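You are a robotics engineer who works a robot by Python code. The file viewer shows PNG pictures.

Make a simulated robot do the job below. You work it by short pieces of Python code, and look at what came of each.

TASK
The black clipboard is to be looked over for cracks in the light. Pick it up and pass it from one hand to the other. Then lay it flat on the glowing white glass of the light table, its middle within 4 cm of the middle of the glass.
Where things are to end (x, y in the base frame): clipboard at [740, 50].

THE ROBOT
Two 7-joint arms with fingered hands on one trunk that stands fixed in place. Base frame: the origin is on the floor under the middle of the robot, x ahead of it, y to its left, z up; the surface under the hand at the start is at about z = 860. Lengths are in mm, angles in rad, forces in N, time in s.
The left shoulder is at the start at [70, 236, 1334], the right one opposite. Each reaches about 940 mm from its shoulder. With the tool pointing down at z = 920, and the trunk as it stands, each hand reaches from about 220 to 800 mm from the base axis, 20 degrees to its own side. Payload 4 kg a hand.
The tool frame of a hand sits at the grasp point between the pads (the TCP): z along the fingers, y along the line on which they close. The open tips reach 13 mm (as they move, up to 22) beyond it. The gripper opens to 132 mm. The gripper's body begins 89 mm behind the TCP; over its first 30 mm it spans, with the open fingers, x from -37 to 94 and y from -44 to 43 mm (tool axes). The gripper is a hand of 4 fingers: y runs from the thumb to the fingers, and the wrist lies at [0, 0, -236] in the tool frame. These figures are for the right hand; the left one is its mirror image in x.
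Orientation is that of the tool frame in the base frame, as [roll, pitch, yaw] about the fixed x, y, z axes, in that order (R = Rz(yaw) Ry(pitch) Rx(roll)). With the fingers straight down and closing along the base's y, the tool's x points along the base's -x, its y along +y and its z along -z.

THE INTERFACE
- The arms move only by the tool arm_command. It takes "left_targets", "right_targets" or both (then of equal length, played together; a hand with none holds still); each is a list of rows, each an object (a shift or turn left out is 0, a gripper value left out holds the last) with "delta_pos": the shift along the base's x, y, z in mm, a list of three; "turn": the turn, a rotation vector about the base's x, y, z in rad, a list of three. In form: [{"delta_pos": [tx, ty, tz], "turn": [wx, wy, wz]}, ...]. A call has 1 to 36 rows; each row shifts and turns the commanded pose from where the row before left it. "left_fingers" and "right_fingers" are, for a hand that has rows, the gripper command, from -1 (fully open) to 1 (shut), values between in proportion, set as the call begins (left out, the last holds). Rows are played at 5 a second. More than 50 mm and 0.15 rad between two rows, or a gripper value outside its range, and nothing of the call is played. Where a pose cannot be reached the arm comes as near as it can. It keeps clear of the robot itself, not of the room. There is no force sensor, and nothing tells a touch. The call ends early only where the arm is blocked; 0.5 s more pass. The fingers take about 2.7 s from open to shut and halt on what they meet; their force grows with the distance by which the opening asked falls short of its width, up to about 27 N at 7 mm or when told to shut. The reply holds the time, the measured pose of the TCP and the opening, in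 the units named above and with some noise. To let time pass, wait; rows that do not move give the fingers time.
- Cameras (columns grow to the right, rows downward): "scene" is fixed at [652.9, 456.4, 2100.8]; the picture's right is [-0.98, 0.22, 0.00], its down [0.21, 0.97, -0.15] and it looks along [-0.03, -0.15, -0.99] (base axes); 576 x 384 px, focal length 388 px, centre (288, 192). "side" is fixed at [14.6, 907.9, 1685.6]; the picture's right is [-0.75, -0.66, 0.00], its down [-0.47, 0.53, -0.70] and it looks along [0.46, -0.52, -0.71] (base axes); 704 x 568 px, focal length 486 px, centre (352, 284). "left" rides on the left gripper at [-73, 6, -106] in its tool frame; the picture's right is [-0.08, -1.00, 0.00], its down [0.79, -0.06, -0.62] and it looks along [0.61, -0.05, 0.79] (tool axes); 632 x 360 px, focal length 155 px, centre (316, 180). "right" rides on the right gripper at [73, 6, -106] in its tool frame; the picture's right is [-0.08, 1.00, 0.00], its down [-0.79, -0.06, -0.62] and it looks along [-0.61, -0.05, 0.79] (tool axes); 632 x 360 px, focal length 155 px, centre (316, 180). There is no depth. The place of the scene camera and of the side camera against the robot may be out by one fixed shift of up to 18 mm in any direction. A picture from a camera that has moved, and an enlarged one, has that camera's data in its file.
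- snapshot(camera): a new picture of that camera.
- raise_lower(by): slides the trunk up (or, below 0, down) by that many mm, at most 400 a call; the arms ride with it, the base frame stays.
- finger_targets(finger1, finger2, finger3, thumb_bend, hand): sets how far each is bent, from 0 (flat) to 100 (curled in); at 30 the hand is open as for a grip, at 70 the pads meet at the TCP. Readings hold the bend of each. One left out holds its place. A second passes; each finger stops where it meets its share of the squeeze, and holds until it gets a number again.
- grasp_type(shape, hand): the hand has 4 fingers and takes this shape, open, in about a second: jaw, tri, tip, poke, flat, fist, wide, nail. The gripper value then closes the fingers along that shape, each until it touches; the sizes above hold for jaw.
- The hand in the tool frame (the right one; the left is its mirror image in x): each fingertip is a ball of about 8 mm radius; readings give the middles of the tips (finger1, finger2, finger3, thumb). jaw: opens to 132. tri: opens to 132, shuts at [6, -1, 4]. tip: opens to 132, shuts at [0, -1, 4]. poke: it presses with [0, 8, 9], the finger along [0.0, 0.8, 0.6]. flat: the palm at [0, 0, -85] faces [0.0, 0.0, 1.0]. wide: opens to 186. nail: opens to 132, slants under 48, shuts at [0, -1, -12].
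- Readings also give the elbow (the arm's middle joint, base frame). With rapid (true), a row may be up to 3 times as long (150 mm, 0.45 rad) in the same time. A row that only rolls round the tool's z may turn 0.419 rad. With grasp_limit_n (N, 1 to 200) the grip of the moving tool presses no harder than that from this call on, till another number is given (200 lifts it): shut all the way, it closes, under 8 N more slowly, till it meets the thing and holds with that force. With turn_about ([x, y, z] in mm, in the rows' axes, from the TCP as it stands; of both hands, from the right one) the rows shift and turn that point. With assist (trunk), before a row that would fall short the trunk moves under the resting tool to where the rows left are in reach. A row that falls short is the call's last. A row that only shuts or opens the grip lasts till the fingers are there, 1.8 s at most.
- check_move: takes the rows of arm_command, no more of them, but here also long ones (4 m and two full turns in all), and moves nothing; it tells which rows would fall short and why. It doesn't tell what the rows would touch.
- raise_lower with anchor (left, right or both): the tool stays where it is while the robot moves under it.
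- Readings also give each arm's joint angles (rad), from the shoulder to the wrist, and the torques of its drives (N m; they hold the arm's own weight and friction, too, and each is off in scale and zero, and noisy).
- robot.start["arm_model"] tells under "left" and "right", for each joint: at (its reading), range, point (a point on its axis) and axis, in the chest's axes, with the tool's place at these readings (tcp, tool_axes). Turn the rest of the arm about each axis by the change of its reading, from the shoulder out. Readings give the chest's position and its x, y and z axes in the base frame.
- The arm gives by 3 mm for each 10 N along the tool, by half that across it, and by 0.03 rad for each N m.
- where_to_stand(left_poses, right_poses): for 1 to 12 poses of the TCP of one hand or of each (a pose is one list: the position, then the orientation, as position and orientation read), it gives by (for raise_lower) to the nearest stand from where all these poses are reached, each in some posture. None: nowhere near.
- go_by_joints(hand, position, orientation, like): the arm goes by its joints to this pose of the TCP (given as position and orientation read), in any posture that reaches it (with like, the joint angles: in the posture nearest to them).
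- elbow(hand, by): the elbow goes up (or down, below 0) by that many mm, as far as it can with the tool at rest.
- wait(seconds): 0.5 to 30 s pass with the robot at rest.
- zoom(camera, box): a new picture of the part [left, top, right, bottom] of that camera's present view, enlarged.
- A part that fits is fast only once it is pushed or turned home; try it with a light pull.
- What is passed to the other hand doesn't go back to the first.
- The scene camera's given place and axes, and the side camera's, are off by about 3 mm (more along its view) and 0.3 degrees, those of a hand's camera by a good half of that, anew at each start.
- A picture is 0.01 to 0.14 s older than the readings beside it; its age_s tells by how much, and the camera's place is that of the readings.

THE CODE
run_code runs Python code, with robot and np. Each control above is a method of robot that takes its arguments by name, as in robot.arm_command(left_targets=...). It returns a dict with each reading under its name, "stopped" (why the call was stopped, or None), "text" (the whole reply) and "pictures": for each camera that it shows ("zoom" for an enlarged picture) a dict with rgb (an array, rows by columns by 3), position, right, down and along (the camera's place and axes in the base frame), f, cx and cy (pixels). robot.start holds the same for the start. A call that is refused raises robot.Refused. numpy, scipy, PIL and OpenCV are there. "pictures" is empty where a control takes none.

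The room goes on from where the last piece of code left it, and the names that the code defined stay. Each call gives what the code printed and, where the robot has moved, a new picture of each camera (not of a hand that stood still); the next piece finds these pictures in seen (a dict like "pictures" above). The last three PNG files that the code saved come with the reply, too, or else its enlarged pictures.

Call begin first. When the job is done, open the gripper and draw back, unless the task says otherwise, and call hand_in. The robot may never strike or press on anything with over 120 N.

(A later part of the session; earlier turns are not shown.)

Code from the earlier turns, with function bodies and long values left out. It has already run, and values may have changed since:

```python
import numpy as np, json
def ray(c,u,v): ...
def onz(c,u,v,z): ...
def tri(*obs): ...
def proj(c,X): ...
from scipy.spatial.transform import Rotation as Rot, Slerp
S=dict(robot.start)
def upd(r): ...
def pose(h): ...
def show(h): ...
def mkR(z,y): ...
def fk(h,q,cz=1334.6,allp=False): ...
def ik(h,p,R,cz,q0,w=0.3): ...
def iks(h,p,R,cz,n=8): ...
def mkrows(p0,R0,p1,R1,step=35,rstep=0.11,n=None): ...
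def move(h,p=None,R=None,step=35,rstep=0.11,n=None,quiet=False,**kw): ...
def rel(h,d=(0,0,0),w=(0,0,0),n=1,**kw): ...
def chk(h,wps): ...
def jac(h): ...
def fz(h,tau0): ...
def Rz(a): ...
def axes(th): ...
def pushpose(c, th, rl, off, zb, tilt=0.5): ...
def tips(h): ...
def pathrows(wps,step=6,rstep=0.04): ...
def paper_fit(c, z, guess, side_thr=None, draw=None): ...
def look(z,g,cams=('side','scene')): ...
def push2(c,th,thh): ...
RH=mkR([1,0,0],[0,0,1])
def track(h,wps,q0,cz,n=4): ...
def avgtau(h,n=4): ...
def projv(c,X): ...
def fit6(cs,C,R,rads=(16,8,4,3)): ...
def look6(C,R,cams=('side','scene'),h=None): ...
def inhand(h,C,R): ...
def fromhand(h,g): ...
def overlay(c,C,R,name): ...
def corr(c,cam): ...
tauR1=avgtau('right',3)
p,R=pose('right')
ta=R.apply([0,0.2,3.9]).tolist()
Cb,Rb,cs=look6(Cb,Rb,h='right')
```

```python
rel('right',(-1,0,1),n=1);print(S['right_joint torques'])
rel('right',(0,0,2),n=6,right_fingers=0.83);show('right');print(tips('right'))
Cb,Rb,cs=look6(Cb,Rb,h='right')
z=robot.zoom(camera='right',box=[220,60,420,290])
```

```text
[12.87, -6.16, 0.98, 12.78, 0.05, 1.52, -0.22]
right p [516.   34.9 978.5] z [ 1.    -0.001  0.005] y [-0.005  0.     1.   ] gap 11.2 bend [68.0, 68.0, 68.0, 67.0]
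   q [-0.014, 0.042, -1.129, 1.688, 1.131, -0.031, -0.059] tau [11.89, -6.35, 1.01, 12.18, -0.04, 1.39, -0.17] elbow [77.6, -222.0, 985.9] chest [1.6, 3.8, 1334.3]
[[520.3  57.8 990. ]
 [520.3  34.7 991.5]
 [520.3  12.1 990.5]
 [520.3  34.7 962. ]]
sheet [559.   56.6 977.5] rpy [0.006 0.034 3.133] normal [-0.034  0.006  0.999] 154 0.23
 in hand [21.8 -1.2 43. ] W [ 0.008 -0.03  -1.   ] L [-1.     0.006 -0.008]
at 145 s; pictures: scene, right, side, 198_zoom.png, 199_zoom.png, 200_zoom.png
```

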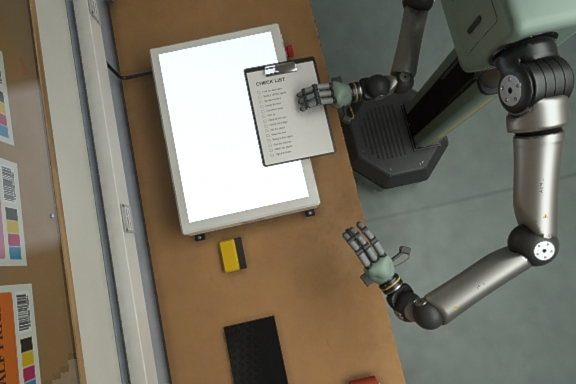

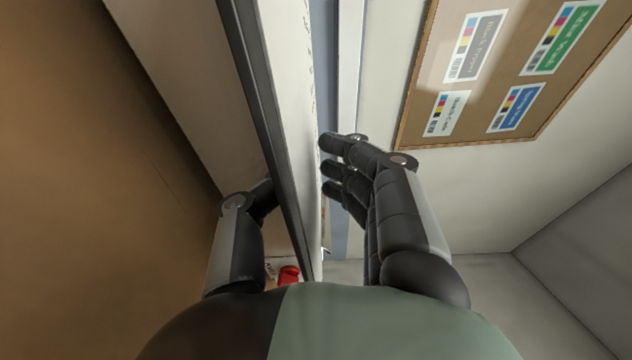

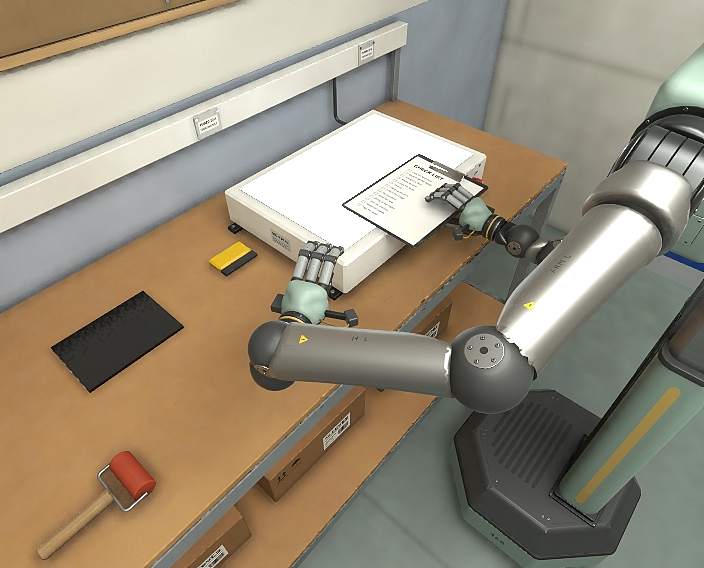

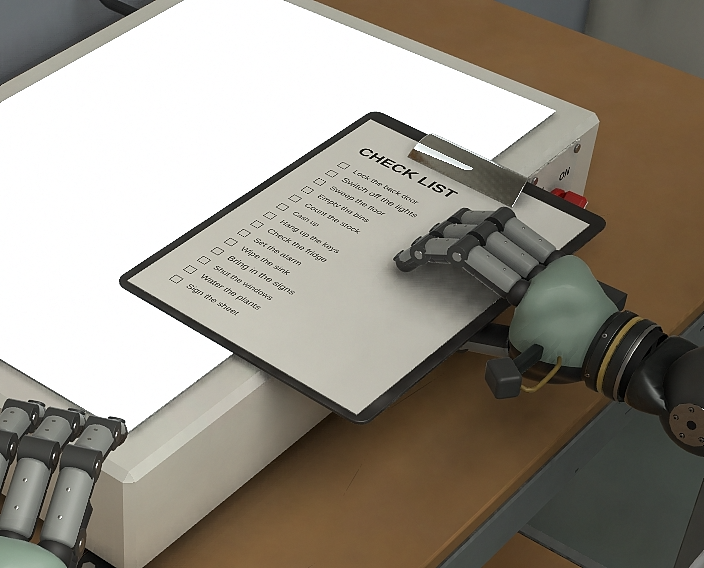

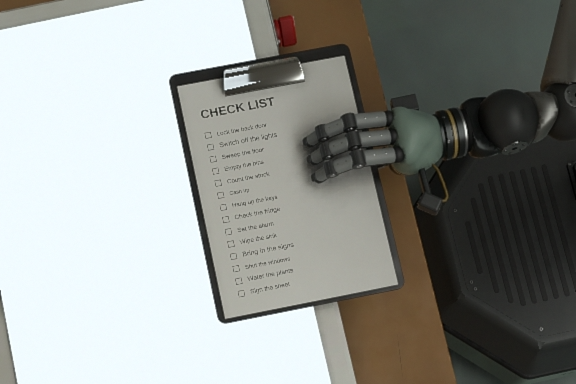

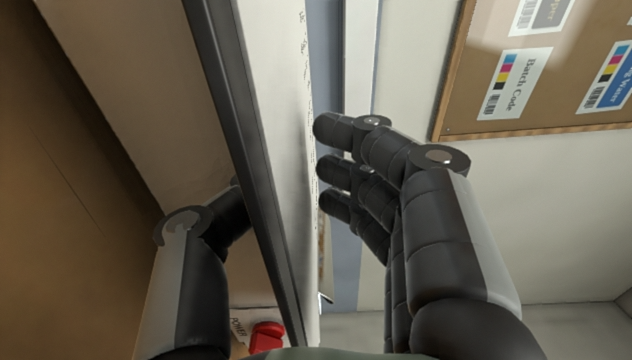

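```python
rel('right',(-46,0,0),n=10);show('right')
Cb,Rb,cs=look6(Cb,Rb,h='right')
if Cb[0]>552:
    rel('right',(0,0,-1.5),n=2)
    rel('right',n=7,right_fingers=1.0);show('right')
    Cb,Rb,cs=look6(Cb,Rb,h='right')
    rel('right',(44,0,0),n=12);show('right')
    Cb,Rb,cs=look6(Cb+[43,0,0],Rb,h='right')
```

```text
right p [471.4  35.1 978.8] z [1.    0.    0.008] y [-0.008 -0.001  1.   ] gap 11.1 bend [67.0, 67.0, 67.0, 67.0]
   q [-0.086, 0.066, -1.196, 1.749, 1.192, 0.028, -0.096] tau [7.22, -5.62, -0.54, 11.32, 0.05, 1.39, -0.1] elbow [51.2, -229.6, 986.5] chest [1.7, 2.8, 1333.5]
sheet [559.1  56.6 977.5] rpy [0.006 0.012 3.133] normal [-0.012  0.006  1.   ] 152 0.2
 in hand [21.5 -2.  87.7] W [ 0.009 -0.004 -1.   ] L [-1.     0.007 -0.009]
right p [469.8  36.1 976.8] z [1.   0.   0.01] y [-0.01  -0.001  1.   ] gap 1.3 bend [71.0, 71.0, 71.0, 69.0]
   q [-0.086, 0.065, -1.197, 1.744, 1.192, 0.033, -0.093] tau [7.44, -5.75, -0.16, 12.52, -0.09, 1.49, -0.18] elbow [50.7, -229.2, 984.1] chest [2.0, 2.8, 1333.5]
sheet [558.1  56.8 977.8] rpy [ 0.006 -0.001  3.132] normal [0.001 0.006 1.   ] 151 0.19
 in hand [20.6  0.1 88.3] W [ 0.01  0.01 -1.  ] L [-1.     0.007 -0.01 ]
right p [515.3  34.7 976.2] z [1.   0.   0.01] y [-0.01  -0.001  1.   ] gap 1.3 bend [71.0, 71.0, 71.0, 69.0]
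   q [-0.003, 0.045, -1.14, 1.674, 1.141, -0.028, -0.044] tau [8.09, -5.63, -0.39, 11.17, 0.0, 0.67, -0.13] elbow [83.6, -223.0, 984.6] chest [1.6, 2.7, 1333.3]
sheet [602.6  56.1 977.7] rpy [0.006 0.002 3.133] normal [-0.002  0.006  1.   ] 151 0.18
 in hand [21.3  0.6 87.3] W [ 0.009  0.008 -1.   ] L [-1.     0.007 -0.009]
at 152 s; pictures: scene, right, side, 208_zoom.png, 210_zoom.png, 211_zoom.png
```

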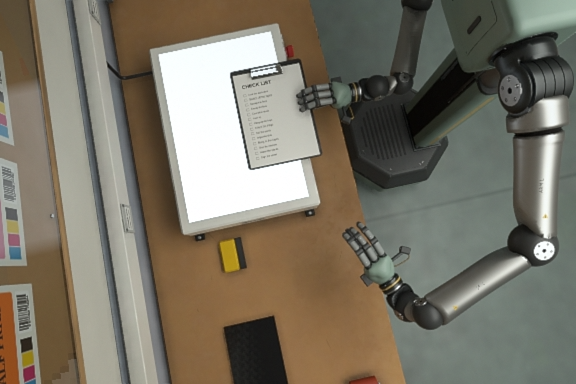

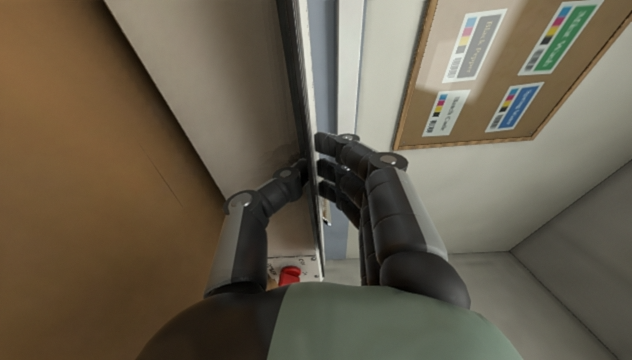

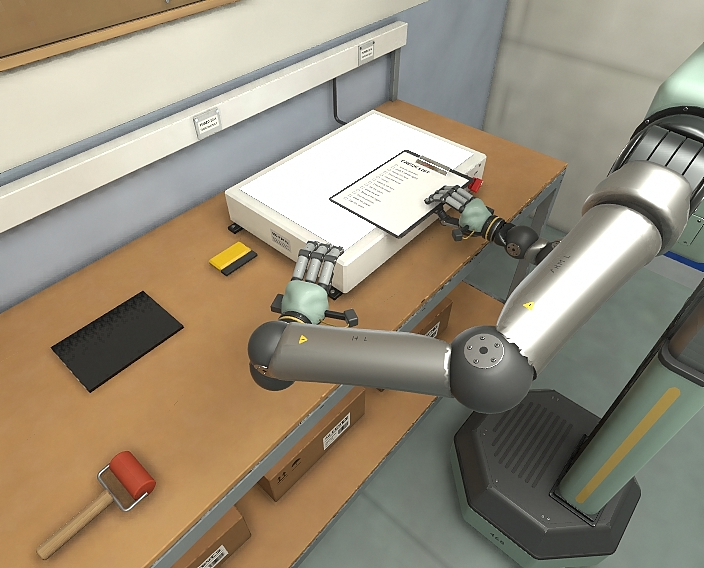

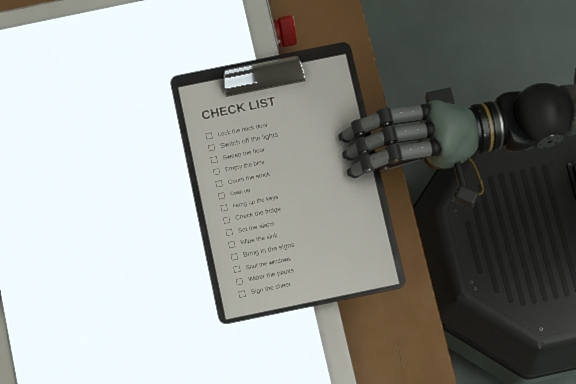

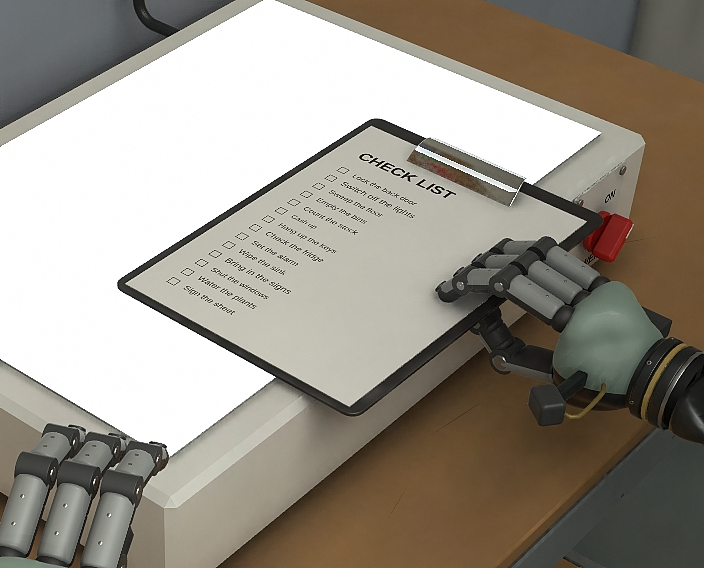

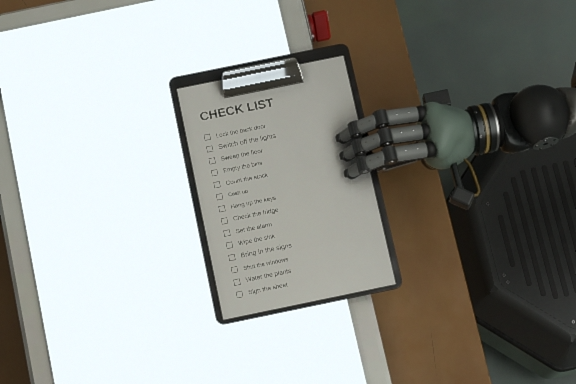

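```python
rel('right',n=5,right_fingers=0.7)
rel('right',(-52,0,0),n=7);show('right')
rel('right',(0,0,-6.5),n=7,right_fingers=0.97);show('right');print(tips('right'))
Cb,Rb,cs=look6(Cb,Rb)
rel('right',(48,0,0),n=14);show('right');print(tips('right'))
Cb,Rb,cs=look6(Cb+[35,0,0],Rb)
rel('right',(-40,0,0),n=4)
```

```text
right p [461.8  36.2 976. ] z [1.    0.    0.006] y [-0.006 -0.002  1.   ] gap 20.2 bend [64.0, 64.0, 64.0, 64.0]
   q [-0.103, 0.07, -1.204, 1.758, 1.199, 0.044, -0.101] tau [7.29, -6.11, -0.5, 11.34, -0.07, 1.28, -0.12] elbow [45.6, -227.7, 984.3] chest [1.6, 2.7, 1333.3]
right p [464.   35.9 969.8] z [1.    0.    0.006] y [-0.006 -0.002  1.   ] gap 0.0 bend [76.0, 67.0, 76.0, 71.0]
   q [-0.103, 0.066, -1.199, 1.735, 1.194, 0.052, -0.082] tau [7.06, -6.39, -0.82, 11.45, 0.03, 1.25, -0.08] elbow [45.6, -227.7, 984.3] chest [1.8, 2.8, 1333.3]
[[464.1  58.8 965.5]
 [470.9  35.9 981.2]
 [464.4  12.9 964. ]
 [464.   36.8 971.7]]
sheet [602.9  56.  977.6] rpy [0.006 0.003 3.134] normal [-0.003  0.006  1.   ] 170 0.2
right p [511.3  35.2 970.9] z [1.    0.    0.007] y [-0.007 -0.002  1.   ] gap 0.0 bend [73.0, 67.0, 73.0, 70.0]
   q [-0.017, 0.044, -1.14, 1.665, 1.141, -0.012, -0.037] tau [9.13, -5.05, 0.23, 11.31, 0.03, 0.58, -0.07] elbow [76.1, -222.4, 985.6] chest [1.6, 2.8, 1333.6]
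[[515.4  58.4 972.7]
 [520.5  35.4 982.5]
 [515.2  12.7 972.9]
 [512.8  35.2 970.3]]
sheet [636.6  56.4 977.7] rpy [0.005 0.003 3.131] normal [-0.003  0.005  1.   ] 170 0.2
at 166 s; pictures: scene, right, side, 217_zoom.png, 219_zoom.png, 220_zoom.png
```

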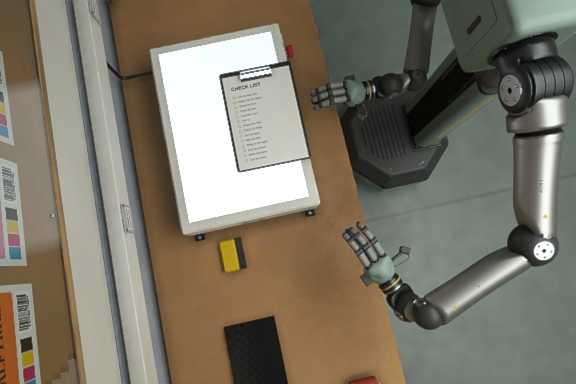

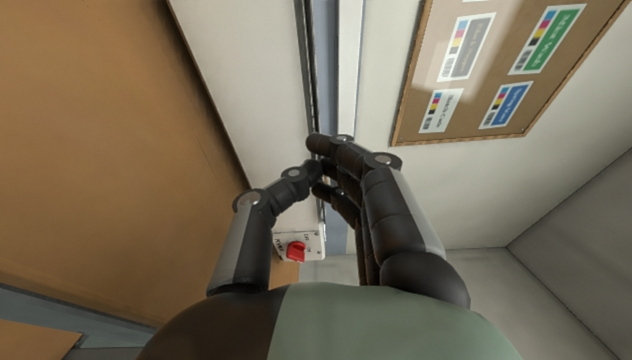

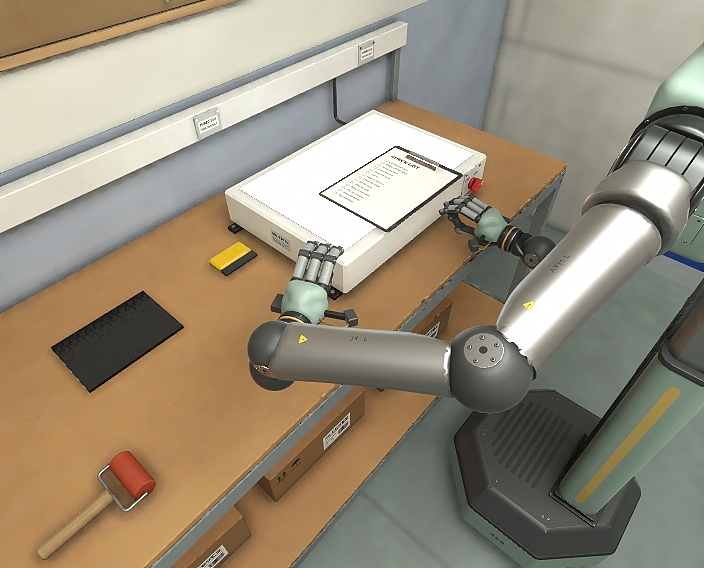

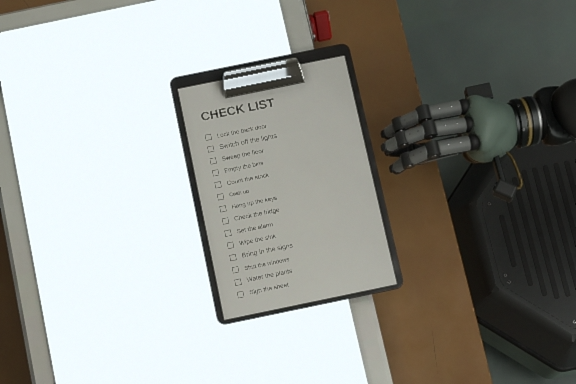

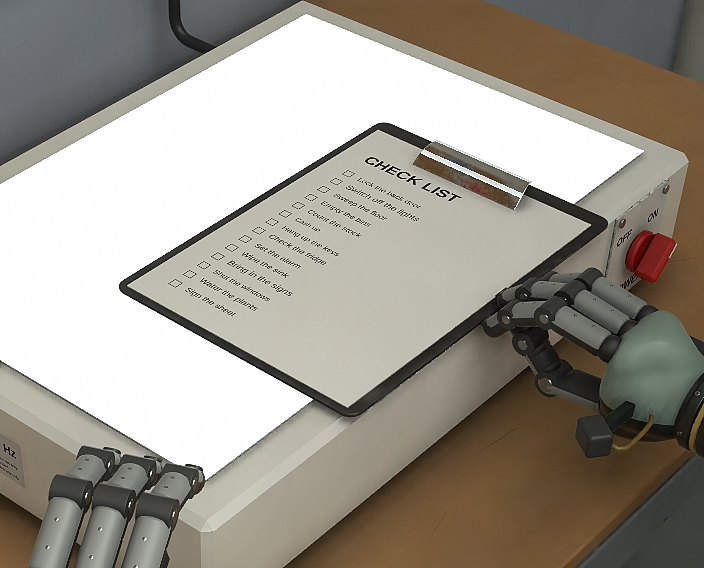

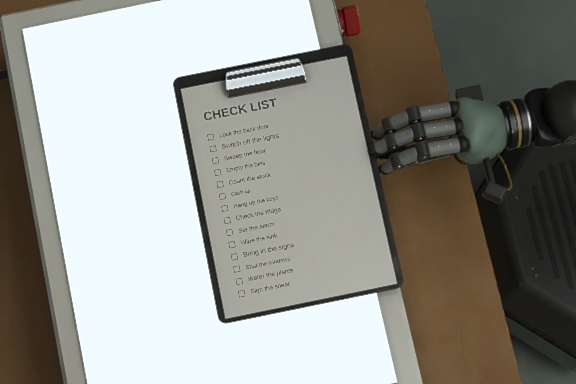

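```python
def push3(xb,zb,yc=45,tilt=0.0):
    R=Rz(np.arctan2(23,150))*mkR([0,0,-1],[0,1,0])
    R=Rot.from_rotvec([0,tilt,0])*Rot.from_rotvec([0.007,0,0])*R
    mid=np.array([xb,yc,zb])
    return mid-R.apply([-11.5,-1,4.5]),R
for xb in (500,620):
    p,R=push3(xb,982);print(p,[(p+R.apply(t)).round(1) for t in robot.start['right_fingertips']])
    for o_ in iks('right',p,R,1334,8): print('   ',o_[0].round(2),round(o_[1],2),o_[2].round(0))
w=[([470,30,1100],RH),([530,0,1150],Rz(np.pi/2)*RH),push3(520,1130),push3(500,982),push3(620,982),push3(600,1130)]
chk('right',w)
```

```text
[488.481  44.214 986.495] [array([454.3, 113.7, 982.1]), array([476.9, 117.7, 981.3]), array([500.2, 120.5, 982.4]), array([500.3, -29.6, 982.2])]
    [ 1.84  0.   -2.04  1.59 -1.09  0.26  1.43] 0.37 [ 408. -209. 1414.]
[608.481  44.214 986.495] [array([574.3, 113.7, 982.1]), array([596.9, 117.7, 981.3]), array([620.2, 120.5, 982.4]), array([620.3, -29.6, 982.2])]
    [ 1.75 -0.16 -2.14  0.98 -1.15  0.48  1.04] 0.24 [ 406. -153. 1379.]
    [ 0.75 -0.28 -0.51  1.18  0.41 -1.99 -1.54] 0.01 [ 315. -124. 1113.]
every row is in reach
right fingertips at the last pose, as now bent (base frame): [[566.0, 37.0, 1134.0], [586.0, 55.0, 1127.0], [611.0, 44.0, 1134.0], [588.0, 45.0, 1135.0]]
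at 169 s; pictures: scene, side
```

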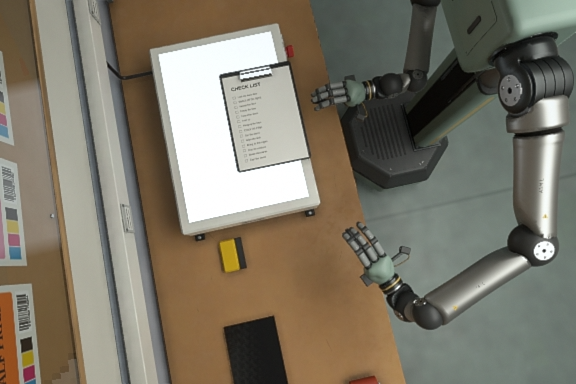

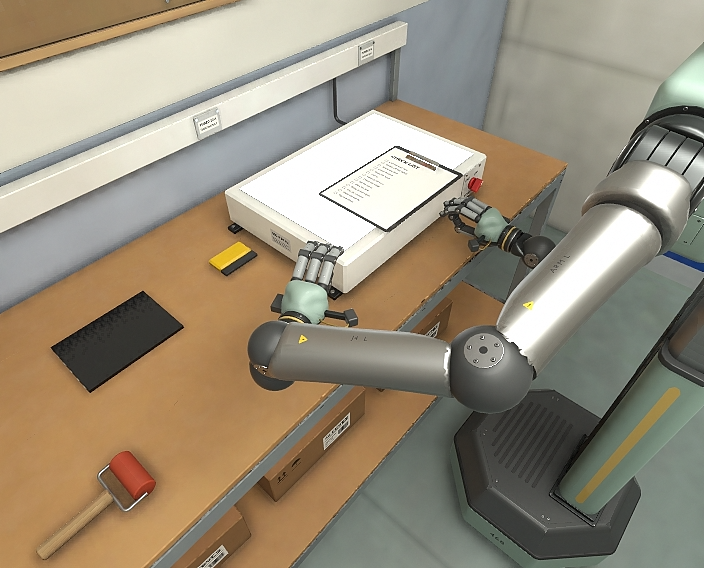

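```python
r=move('right',*w[0],step=25,quiet=True)
if not r['stopped']: r=move('right',*w[1],rstep=0.09,quiet=True,right_fingers=-1)
if not r['stopped']: r=move('right',*w[2],rstep=0.09)
if not r['stopped']: r=move('right',*push3(498,1020),step=20)
print(tips('right'),S['right_fingertips'])
```

```text
err [-1.5 -0.2  2.5] [-0.006  0.004  0.   ]
right p [ 507.   44. 1137.] z [-0.004  0.001 -1.   ] y [-0.152  0.988  0.002] gap 131.6 bend [30.0, 30.0, 30.0, 30.0]
   q [2.101, 0.042, -1.916, 1.555, -1.251, 0.536, 1.356] tau [29.15, 3.51, 5.24, -3.87, 0.17, 0.1, -0.17] elbow [376.4, -220.1, 1499.3] chest [3.2, 4.0, 1334.0]
err [ 2.5 -2.8 -0.8] [ 0.003 -0.004 -0.001]
right p [ 489.    41.4 1023.7] z [ 0.004  0.01  -1.   ] y [-0.151  0.988  0.01 ] gap 131.6 bend [30.0, 30.0, 30.0, 30.0]
   q [1.906, 0.045, -1.99, 1.648, -1.133, 0.297, 1.449] tau [29.82, 2.23, 6.14, -2.44, 0.18, -0.01, -0.04] elbow [401.6, -223.2, 1437.4] chest [3.5, 2.7, 1335.4]
[[ 454.7  109.6 1019.6]
 [ 478.4  114.5 1019.7]
 [ 500.6  118.2 1019.7]
 [ 500.3  -32.8 1018.9]] [[23.6, 72.6, 4.7], [-0.5, 73.8, 4.7], [-23.0, 74.1, 4.8], [0.1, -75.1, 4.1]]
at 183 s; pictures: scene, right, side
```

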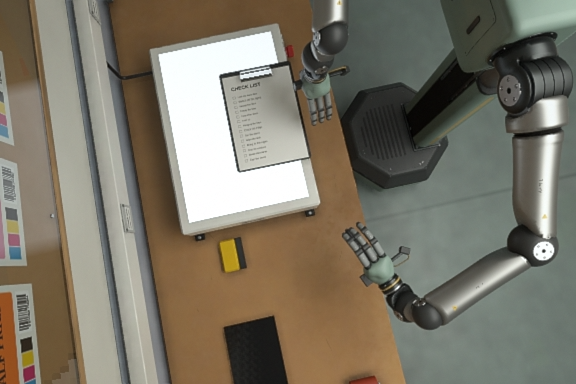

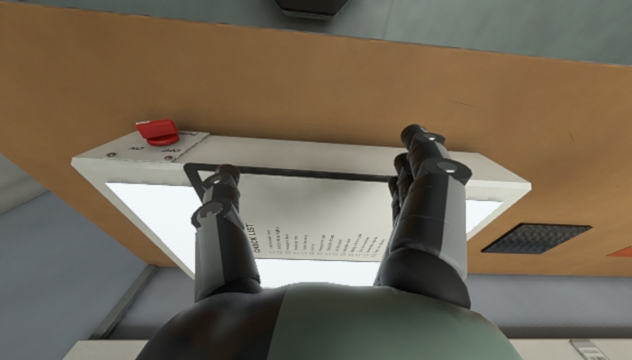

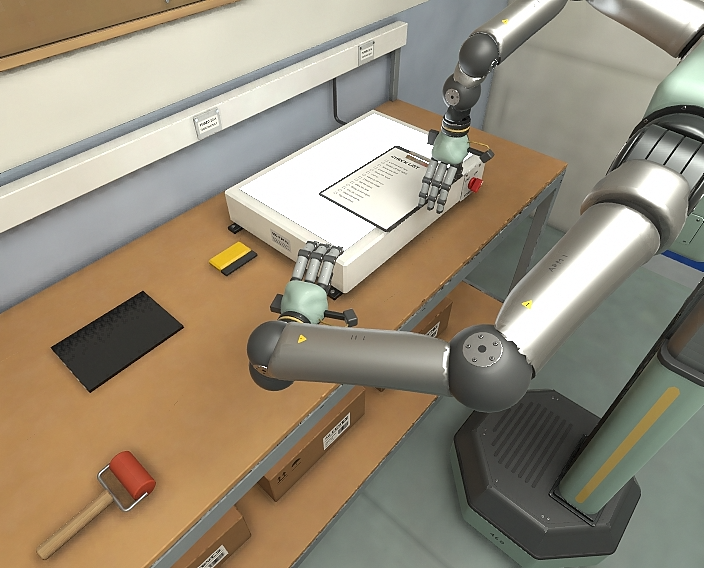

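```python
rel('right',(0,0,-38.8),n=7)
zz=[]
for i in range(3):
    upd(robot.wait(seconds=0.5));zz.append(tips('right')[2:])
zz=np.mean(zz,0);print(zz)
dz=980.5-zz[:,2].mean();print(dz)
rel('right',(0,0,dz),n=1)
rel('right',(48,0,1.2),n=12);print(tips('right')[2:]);show('right')
rel('right',(14,0,0.3),n=4);print(tips('right')[2:]);show('right')
Cb,Rb,cs=look6(Cb+[44,0,0],Rb)
z=robot.zoom(camera='right',box=[170,90,470,290])
```

```text
[[499.3   119.3   982.533]
 [498.9   -31.7   981.733]]
-1.633333333333212
[[546.2 118.6 980.6]
 [546.2 -32.4 979.8]]
right p [534.8  41.8 984.6] z [ 0.003  0.01  -1.   ] y [-0.153  0.988  0.01 ] gap 131.6 bend [30.0, 30.0, 30.0, 30.0]
   q [1.834, -0.017, -2.075, 1.438, -1.084, 0.321, 1.318] tau [31.62, 1.56, 5.05, -2.86, 0.24, 0.03, -0.16] elbow [409.0, -199.1, 1409.2] chest [4.1, 5.4, 1333.2]
[[560.  119.5 981.7]
 [559.9 -32.2 982.7]]
right p [548.4  42.7 985.9] z [ 0.005  0.006 -1.   ] y [-0.151  0.989  0.006] gap 131.5 bend [30.0, 30.0, 30.0, 30.0]
   q [1.827, -0.04, -2.091, 1.368, -1.087, 0.349, 1.278] tau [31.69, 1.96, 4.74, -3.41, 0.34, -0.15, -0.16] elbow [411.1, -191.5, 1405.1] chest [3.7, 5.3, 1333.2]
sheet [680.3  59.1 978.1] rpy [ 0.005  0.003 -3.134] normal [-0.003  0.005  1.   ] 136 0.16
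at 191 s; pictures: scene, right, side, 237_zoom.png, 238_zoom.png, 239_zoom.png
```

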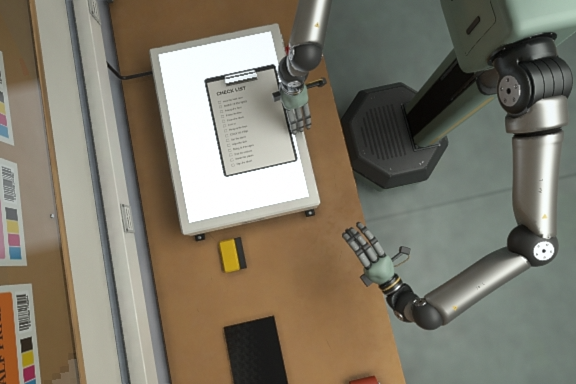

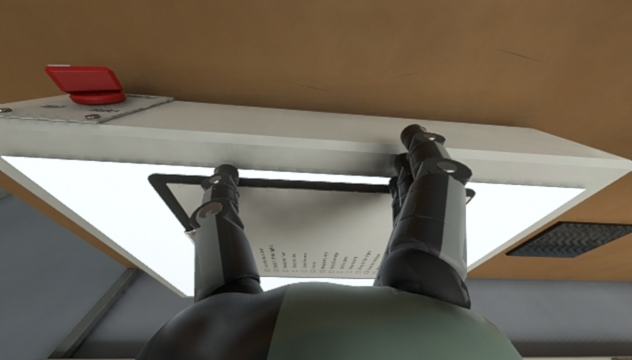

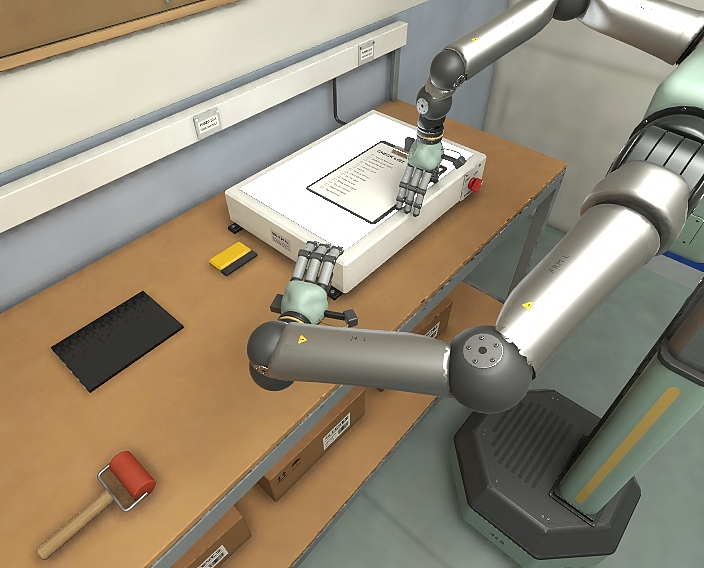

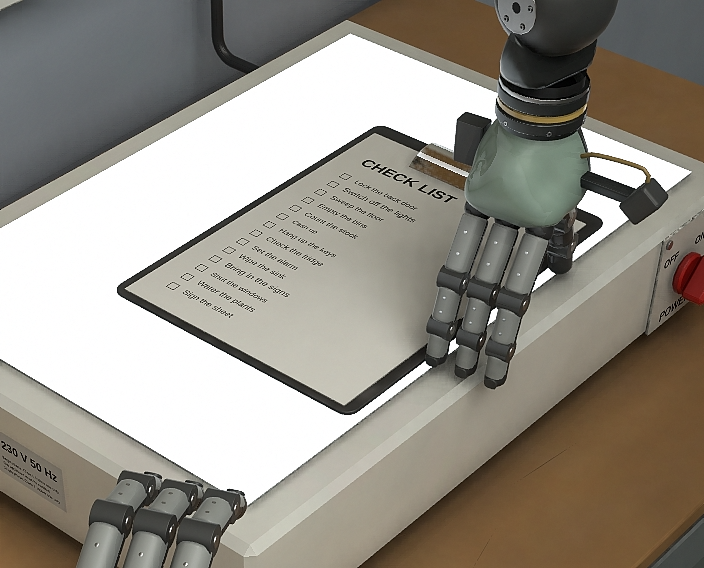

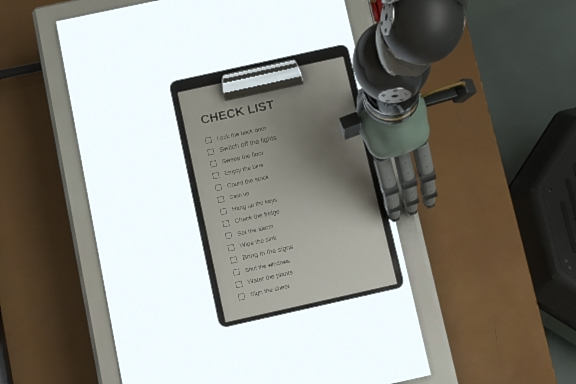

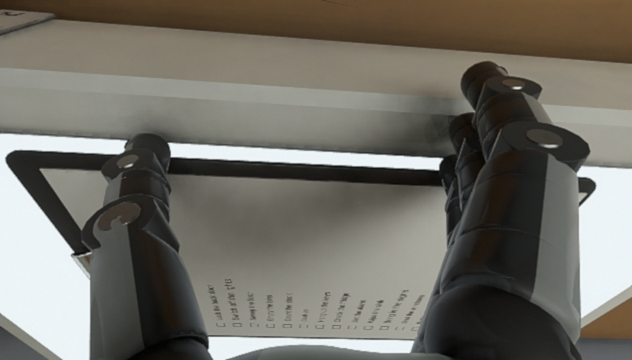

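```python
rel('right',(59,-2,0.3),n=16);print(tips('right')[2:]);show('right')
rel('right',(-15,0,3),n=3)
rel('right',(0,0,100),n=5);show('right')
Cb,Rb,cs=look6(Cb+[59,-2,0],Rb)
print('board middle',Cb+Rb.apply([0,5.5,0]))
```

```text
[[620.8 118.3 982. ]
 [619.9 -32.3 981.3]]
right p [609.2  41.5 986.2] z [ 0.005  0.006 -1.   ] y [-0.151  0.989  0.006] gap 131.4 bend [30.0, 30.0, 30.0, 30.0]
   q [1.791, -0.141, -2.178, 1.052, -1.089, 0.49, 1.1] tau [32.83, 2.33, 3.54, -4.32, 0.51, -0.18, -0.17] elbow [403.6, -159.1, 1389.2] chest [3.8, 5.6, 1333.2]
right p [ 596.    41.6 1089. ] z [ 0.004  0.01  -1.   ] y [-0.152  0.988  0.01 ] gap 131.8 bend [30.0, 30.0, 30.0, 28.0]
   q [1.995, -0.096, -2.114, 1.178, -1.169, 0.604, 1.133] tau [32.81, 3.28, 4.12, -4.95, 0.18, 0.12, -0.19] elbow [386.1, -174.3, 1458.2] chest [4.5, 5.3, 1333.4]
sheet [739.8  58.1 978.4] rpy [ 0.005  0.002 -3.132] normal [-0.002  0.005  1.   ] 166 0.19
board middle [739.864  52.593 978.402]
at 197 s; pictures: scene, right, side, 244_zoom.png, 245_zoom.png
```

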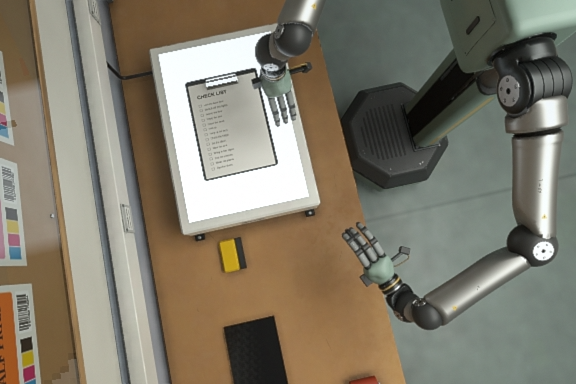

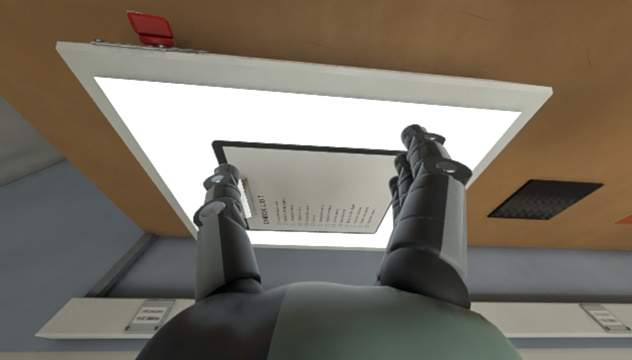

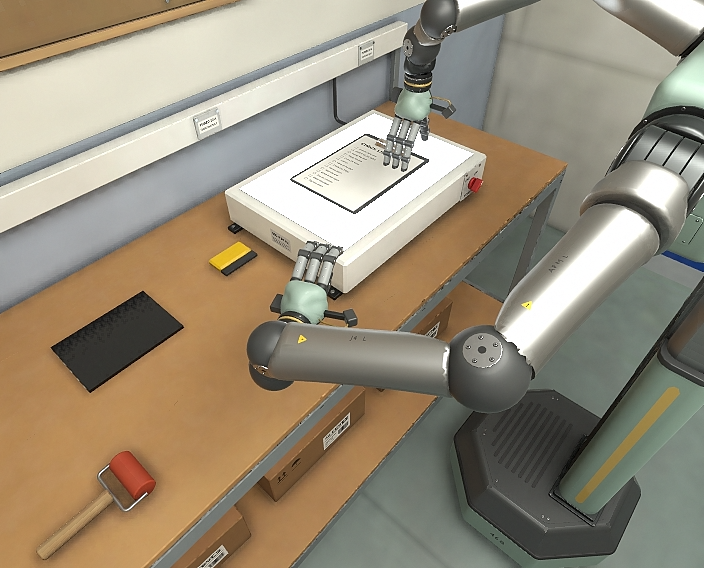

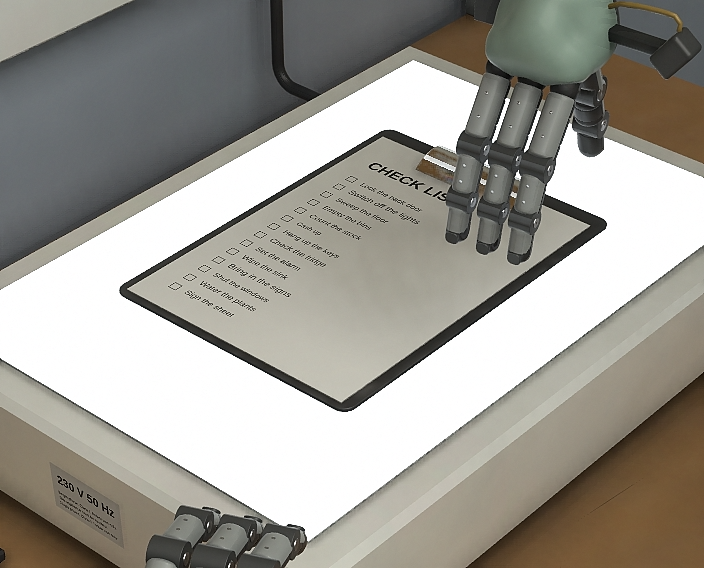

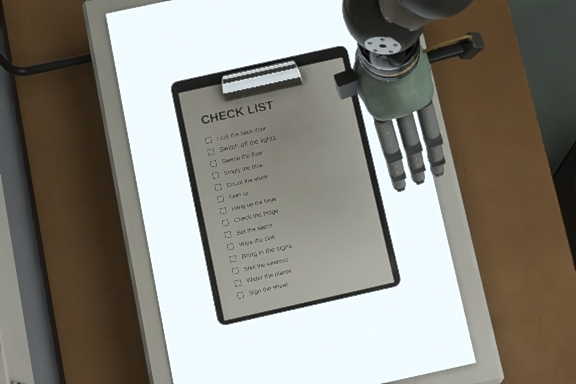

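```python
r=move('right',[500,-150,1190],mkR([0,0,-1],[0,1,0]),step=25,right_fingers=-1)
r=move('left',[450,470,1170],pose('left')[1],step=20,left_fingers=-1)
upd(robot.wait(seconds=2));print(S['left_finger_gap'],S['right_finger_gap'])
Cb,Rb,cs=look6(Cb,Rb)
print('board middle',Cb+Rb.apply([0,5.5,0]))
zf=robot.zoom(camera='side',box=[200,90,520,320])
```

```text
err [-3.9 -3.1 -1.2] [0.004 0.003 0.004]
right p [ 496.1 -153.1 1188.8] z [-0.003  0.004 -1.   ] y [-0.004  1.     0.004] gap 131.8 bend [30.0, 30.0, 30.0, 28.0]
   q [2.346, 0.506, -2.098, 1.888, -1.255, 0.597, 1.295] tau [25.58, -1.7, 5.25, -5.18, 0.21, 0.23, -0.05] elbow [306.7, -380.5, 1544.1] chest [3.7, 1.3, 1334.3]
err [-0.8 -0.5  1. ] [ 0.003  0.    -0.001]
left p [ 449.2  469.5 1171. ] z [ 0.407 -0.913 -0.002] y [ 0.001 -0.002  1.   ] gap 118.4 bend [32.0, 33.0, 33.0, 34.0]
   q [-0.405, 1.295, 0.499, 1.363, -1.25, 1.288, 0.332] tau [9.22, 19.04, 6.62, 2.01, 0.43, 1.0, -0.04] elbow [64.4, 575.9, 1247.0] chest [2.9, 2.9, 1331.6]
132.1 131.8
sheet [739.9  58.1 978.3] rpy [ 0.005  0.002 -3.132] normal [-0.002  0.005  1.   ] 161 0.22
board middle [739.931  52.639 978.373]
at 204 s; pictures: scene, right, left, side, 250_zoom.png, 251_zoom.png, 252_zoom.png
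```

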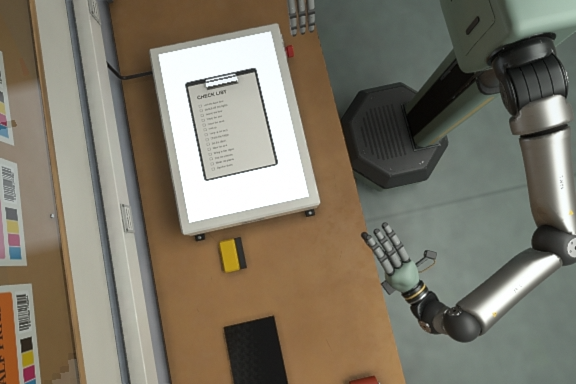

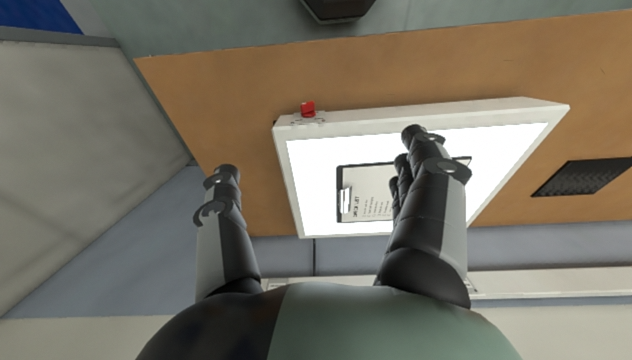

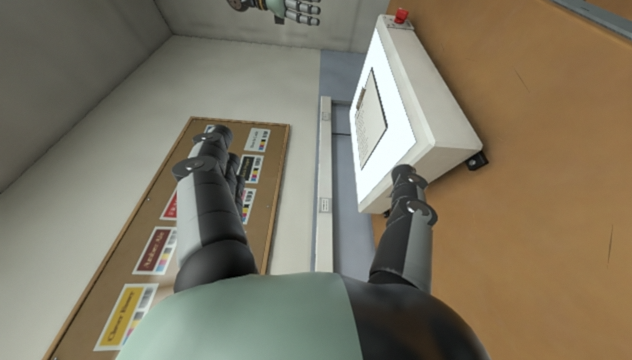

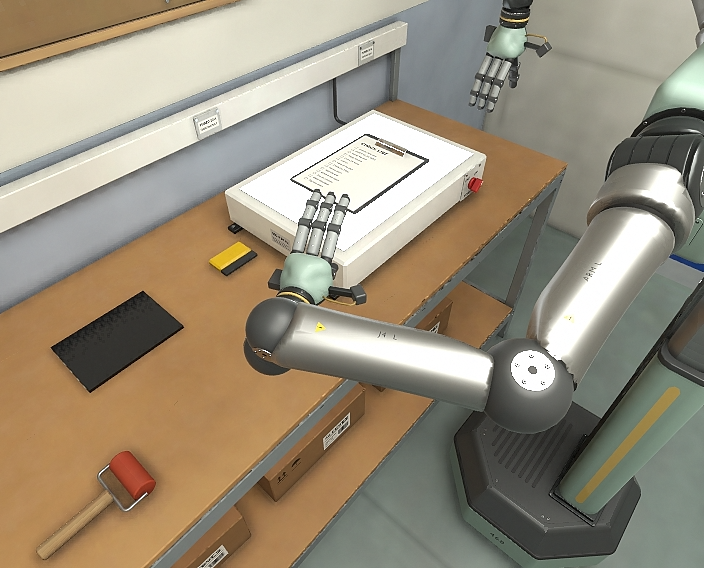

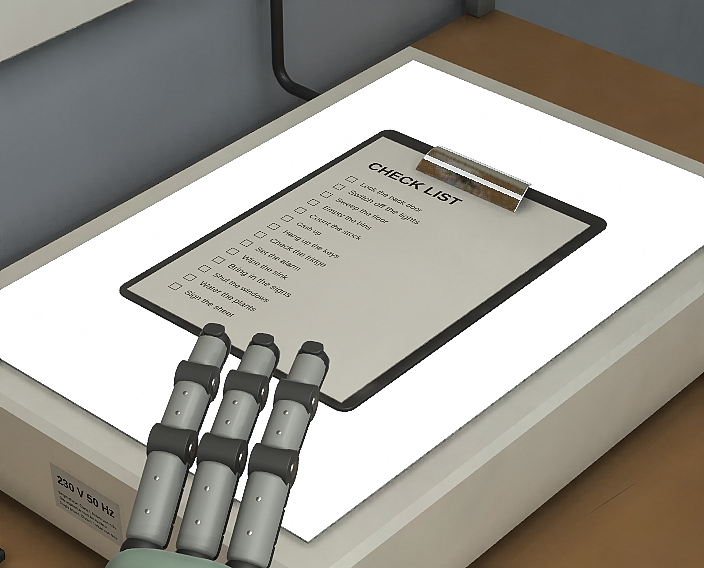

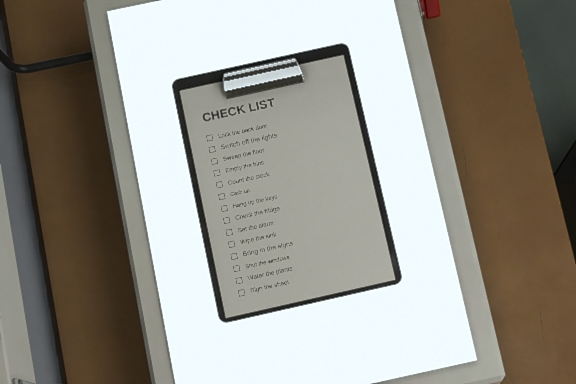

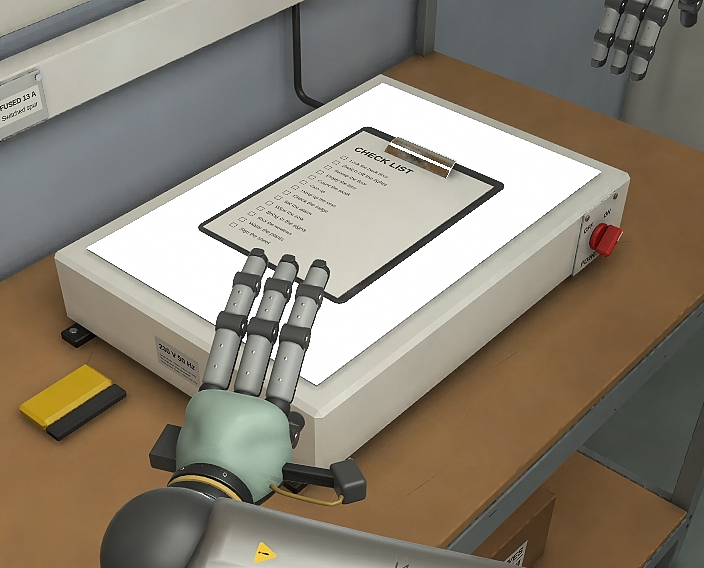

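Request:
hand_in()

```text
Handed in.
```

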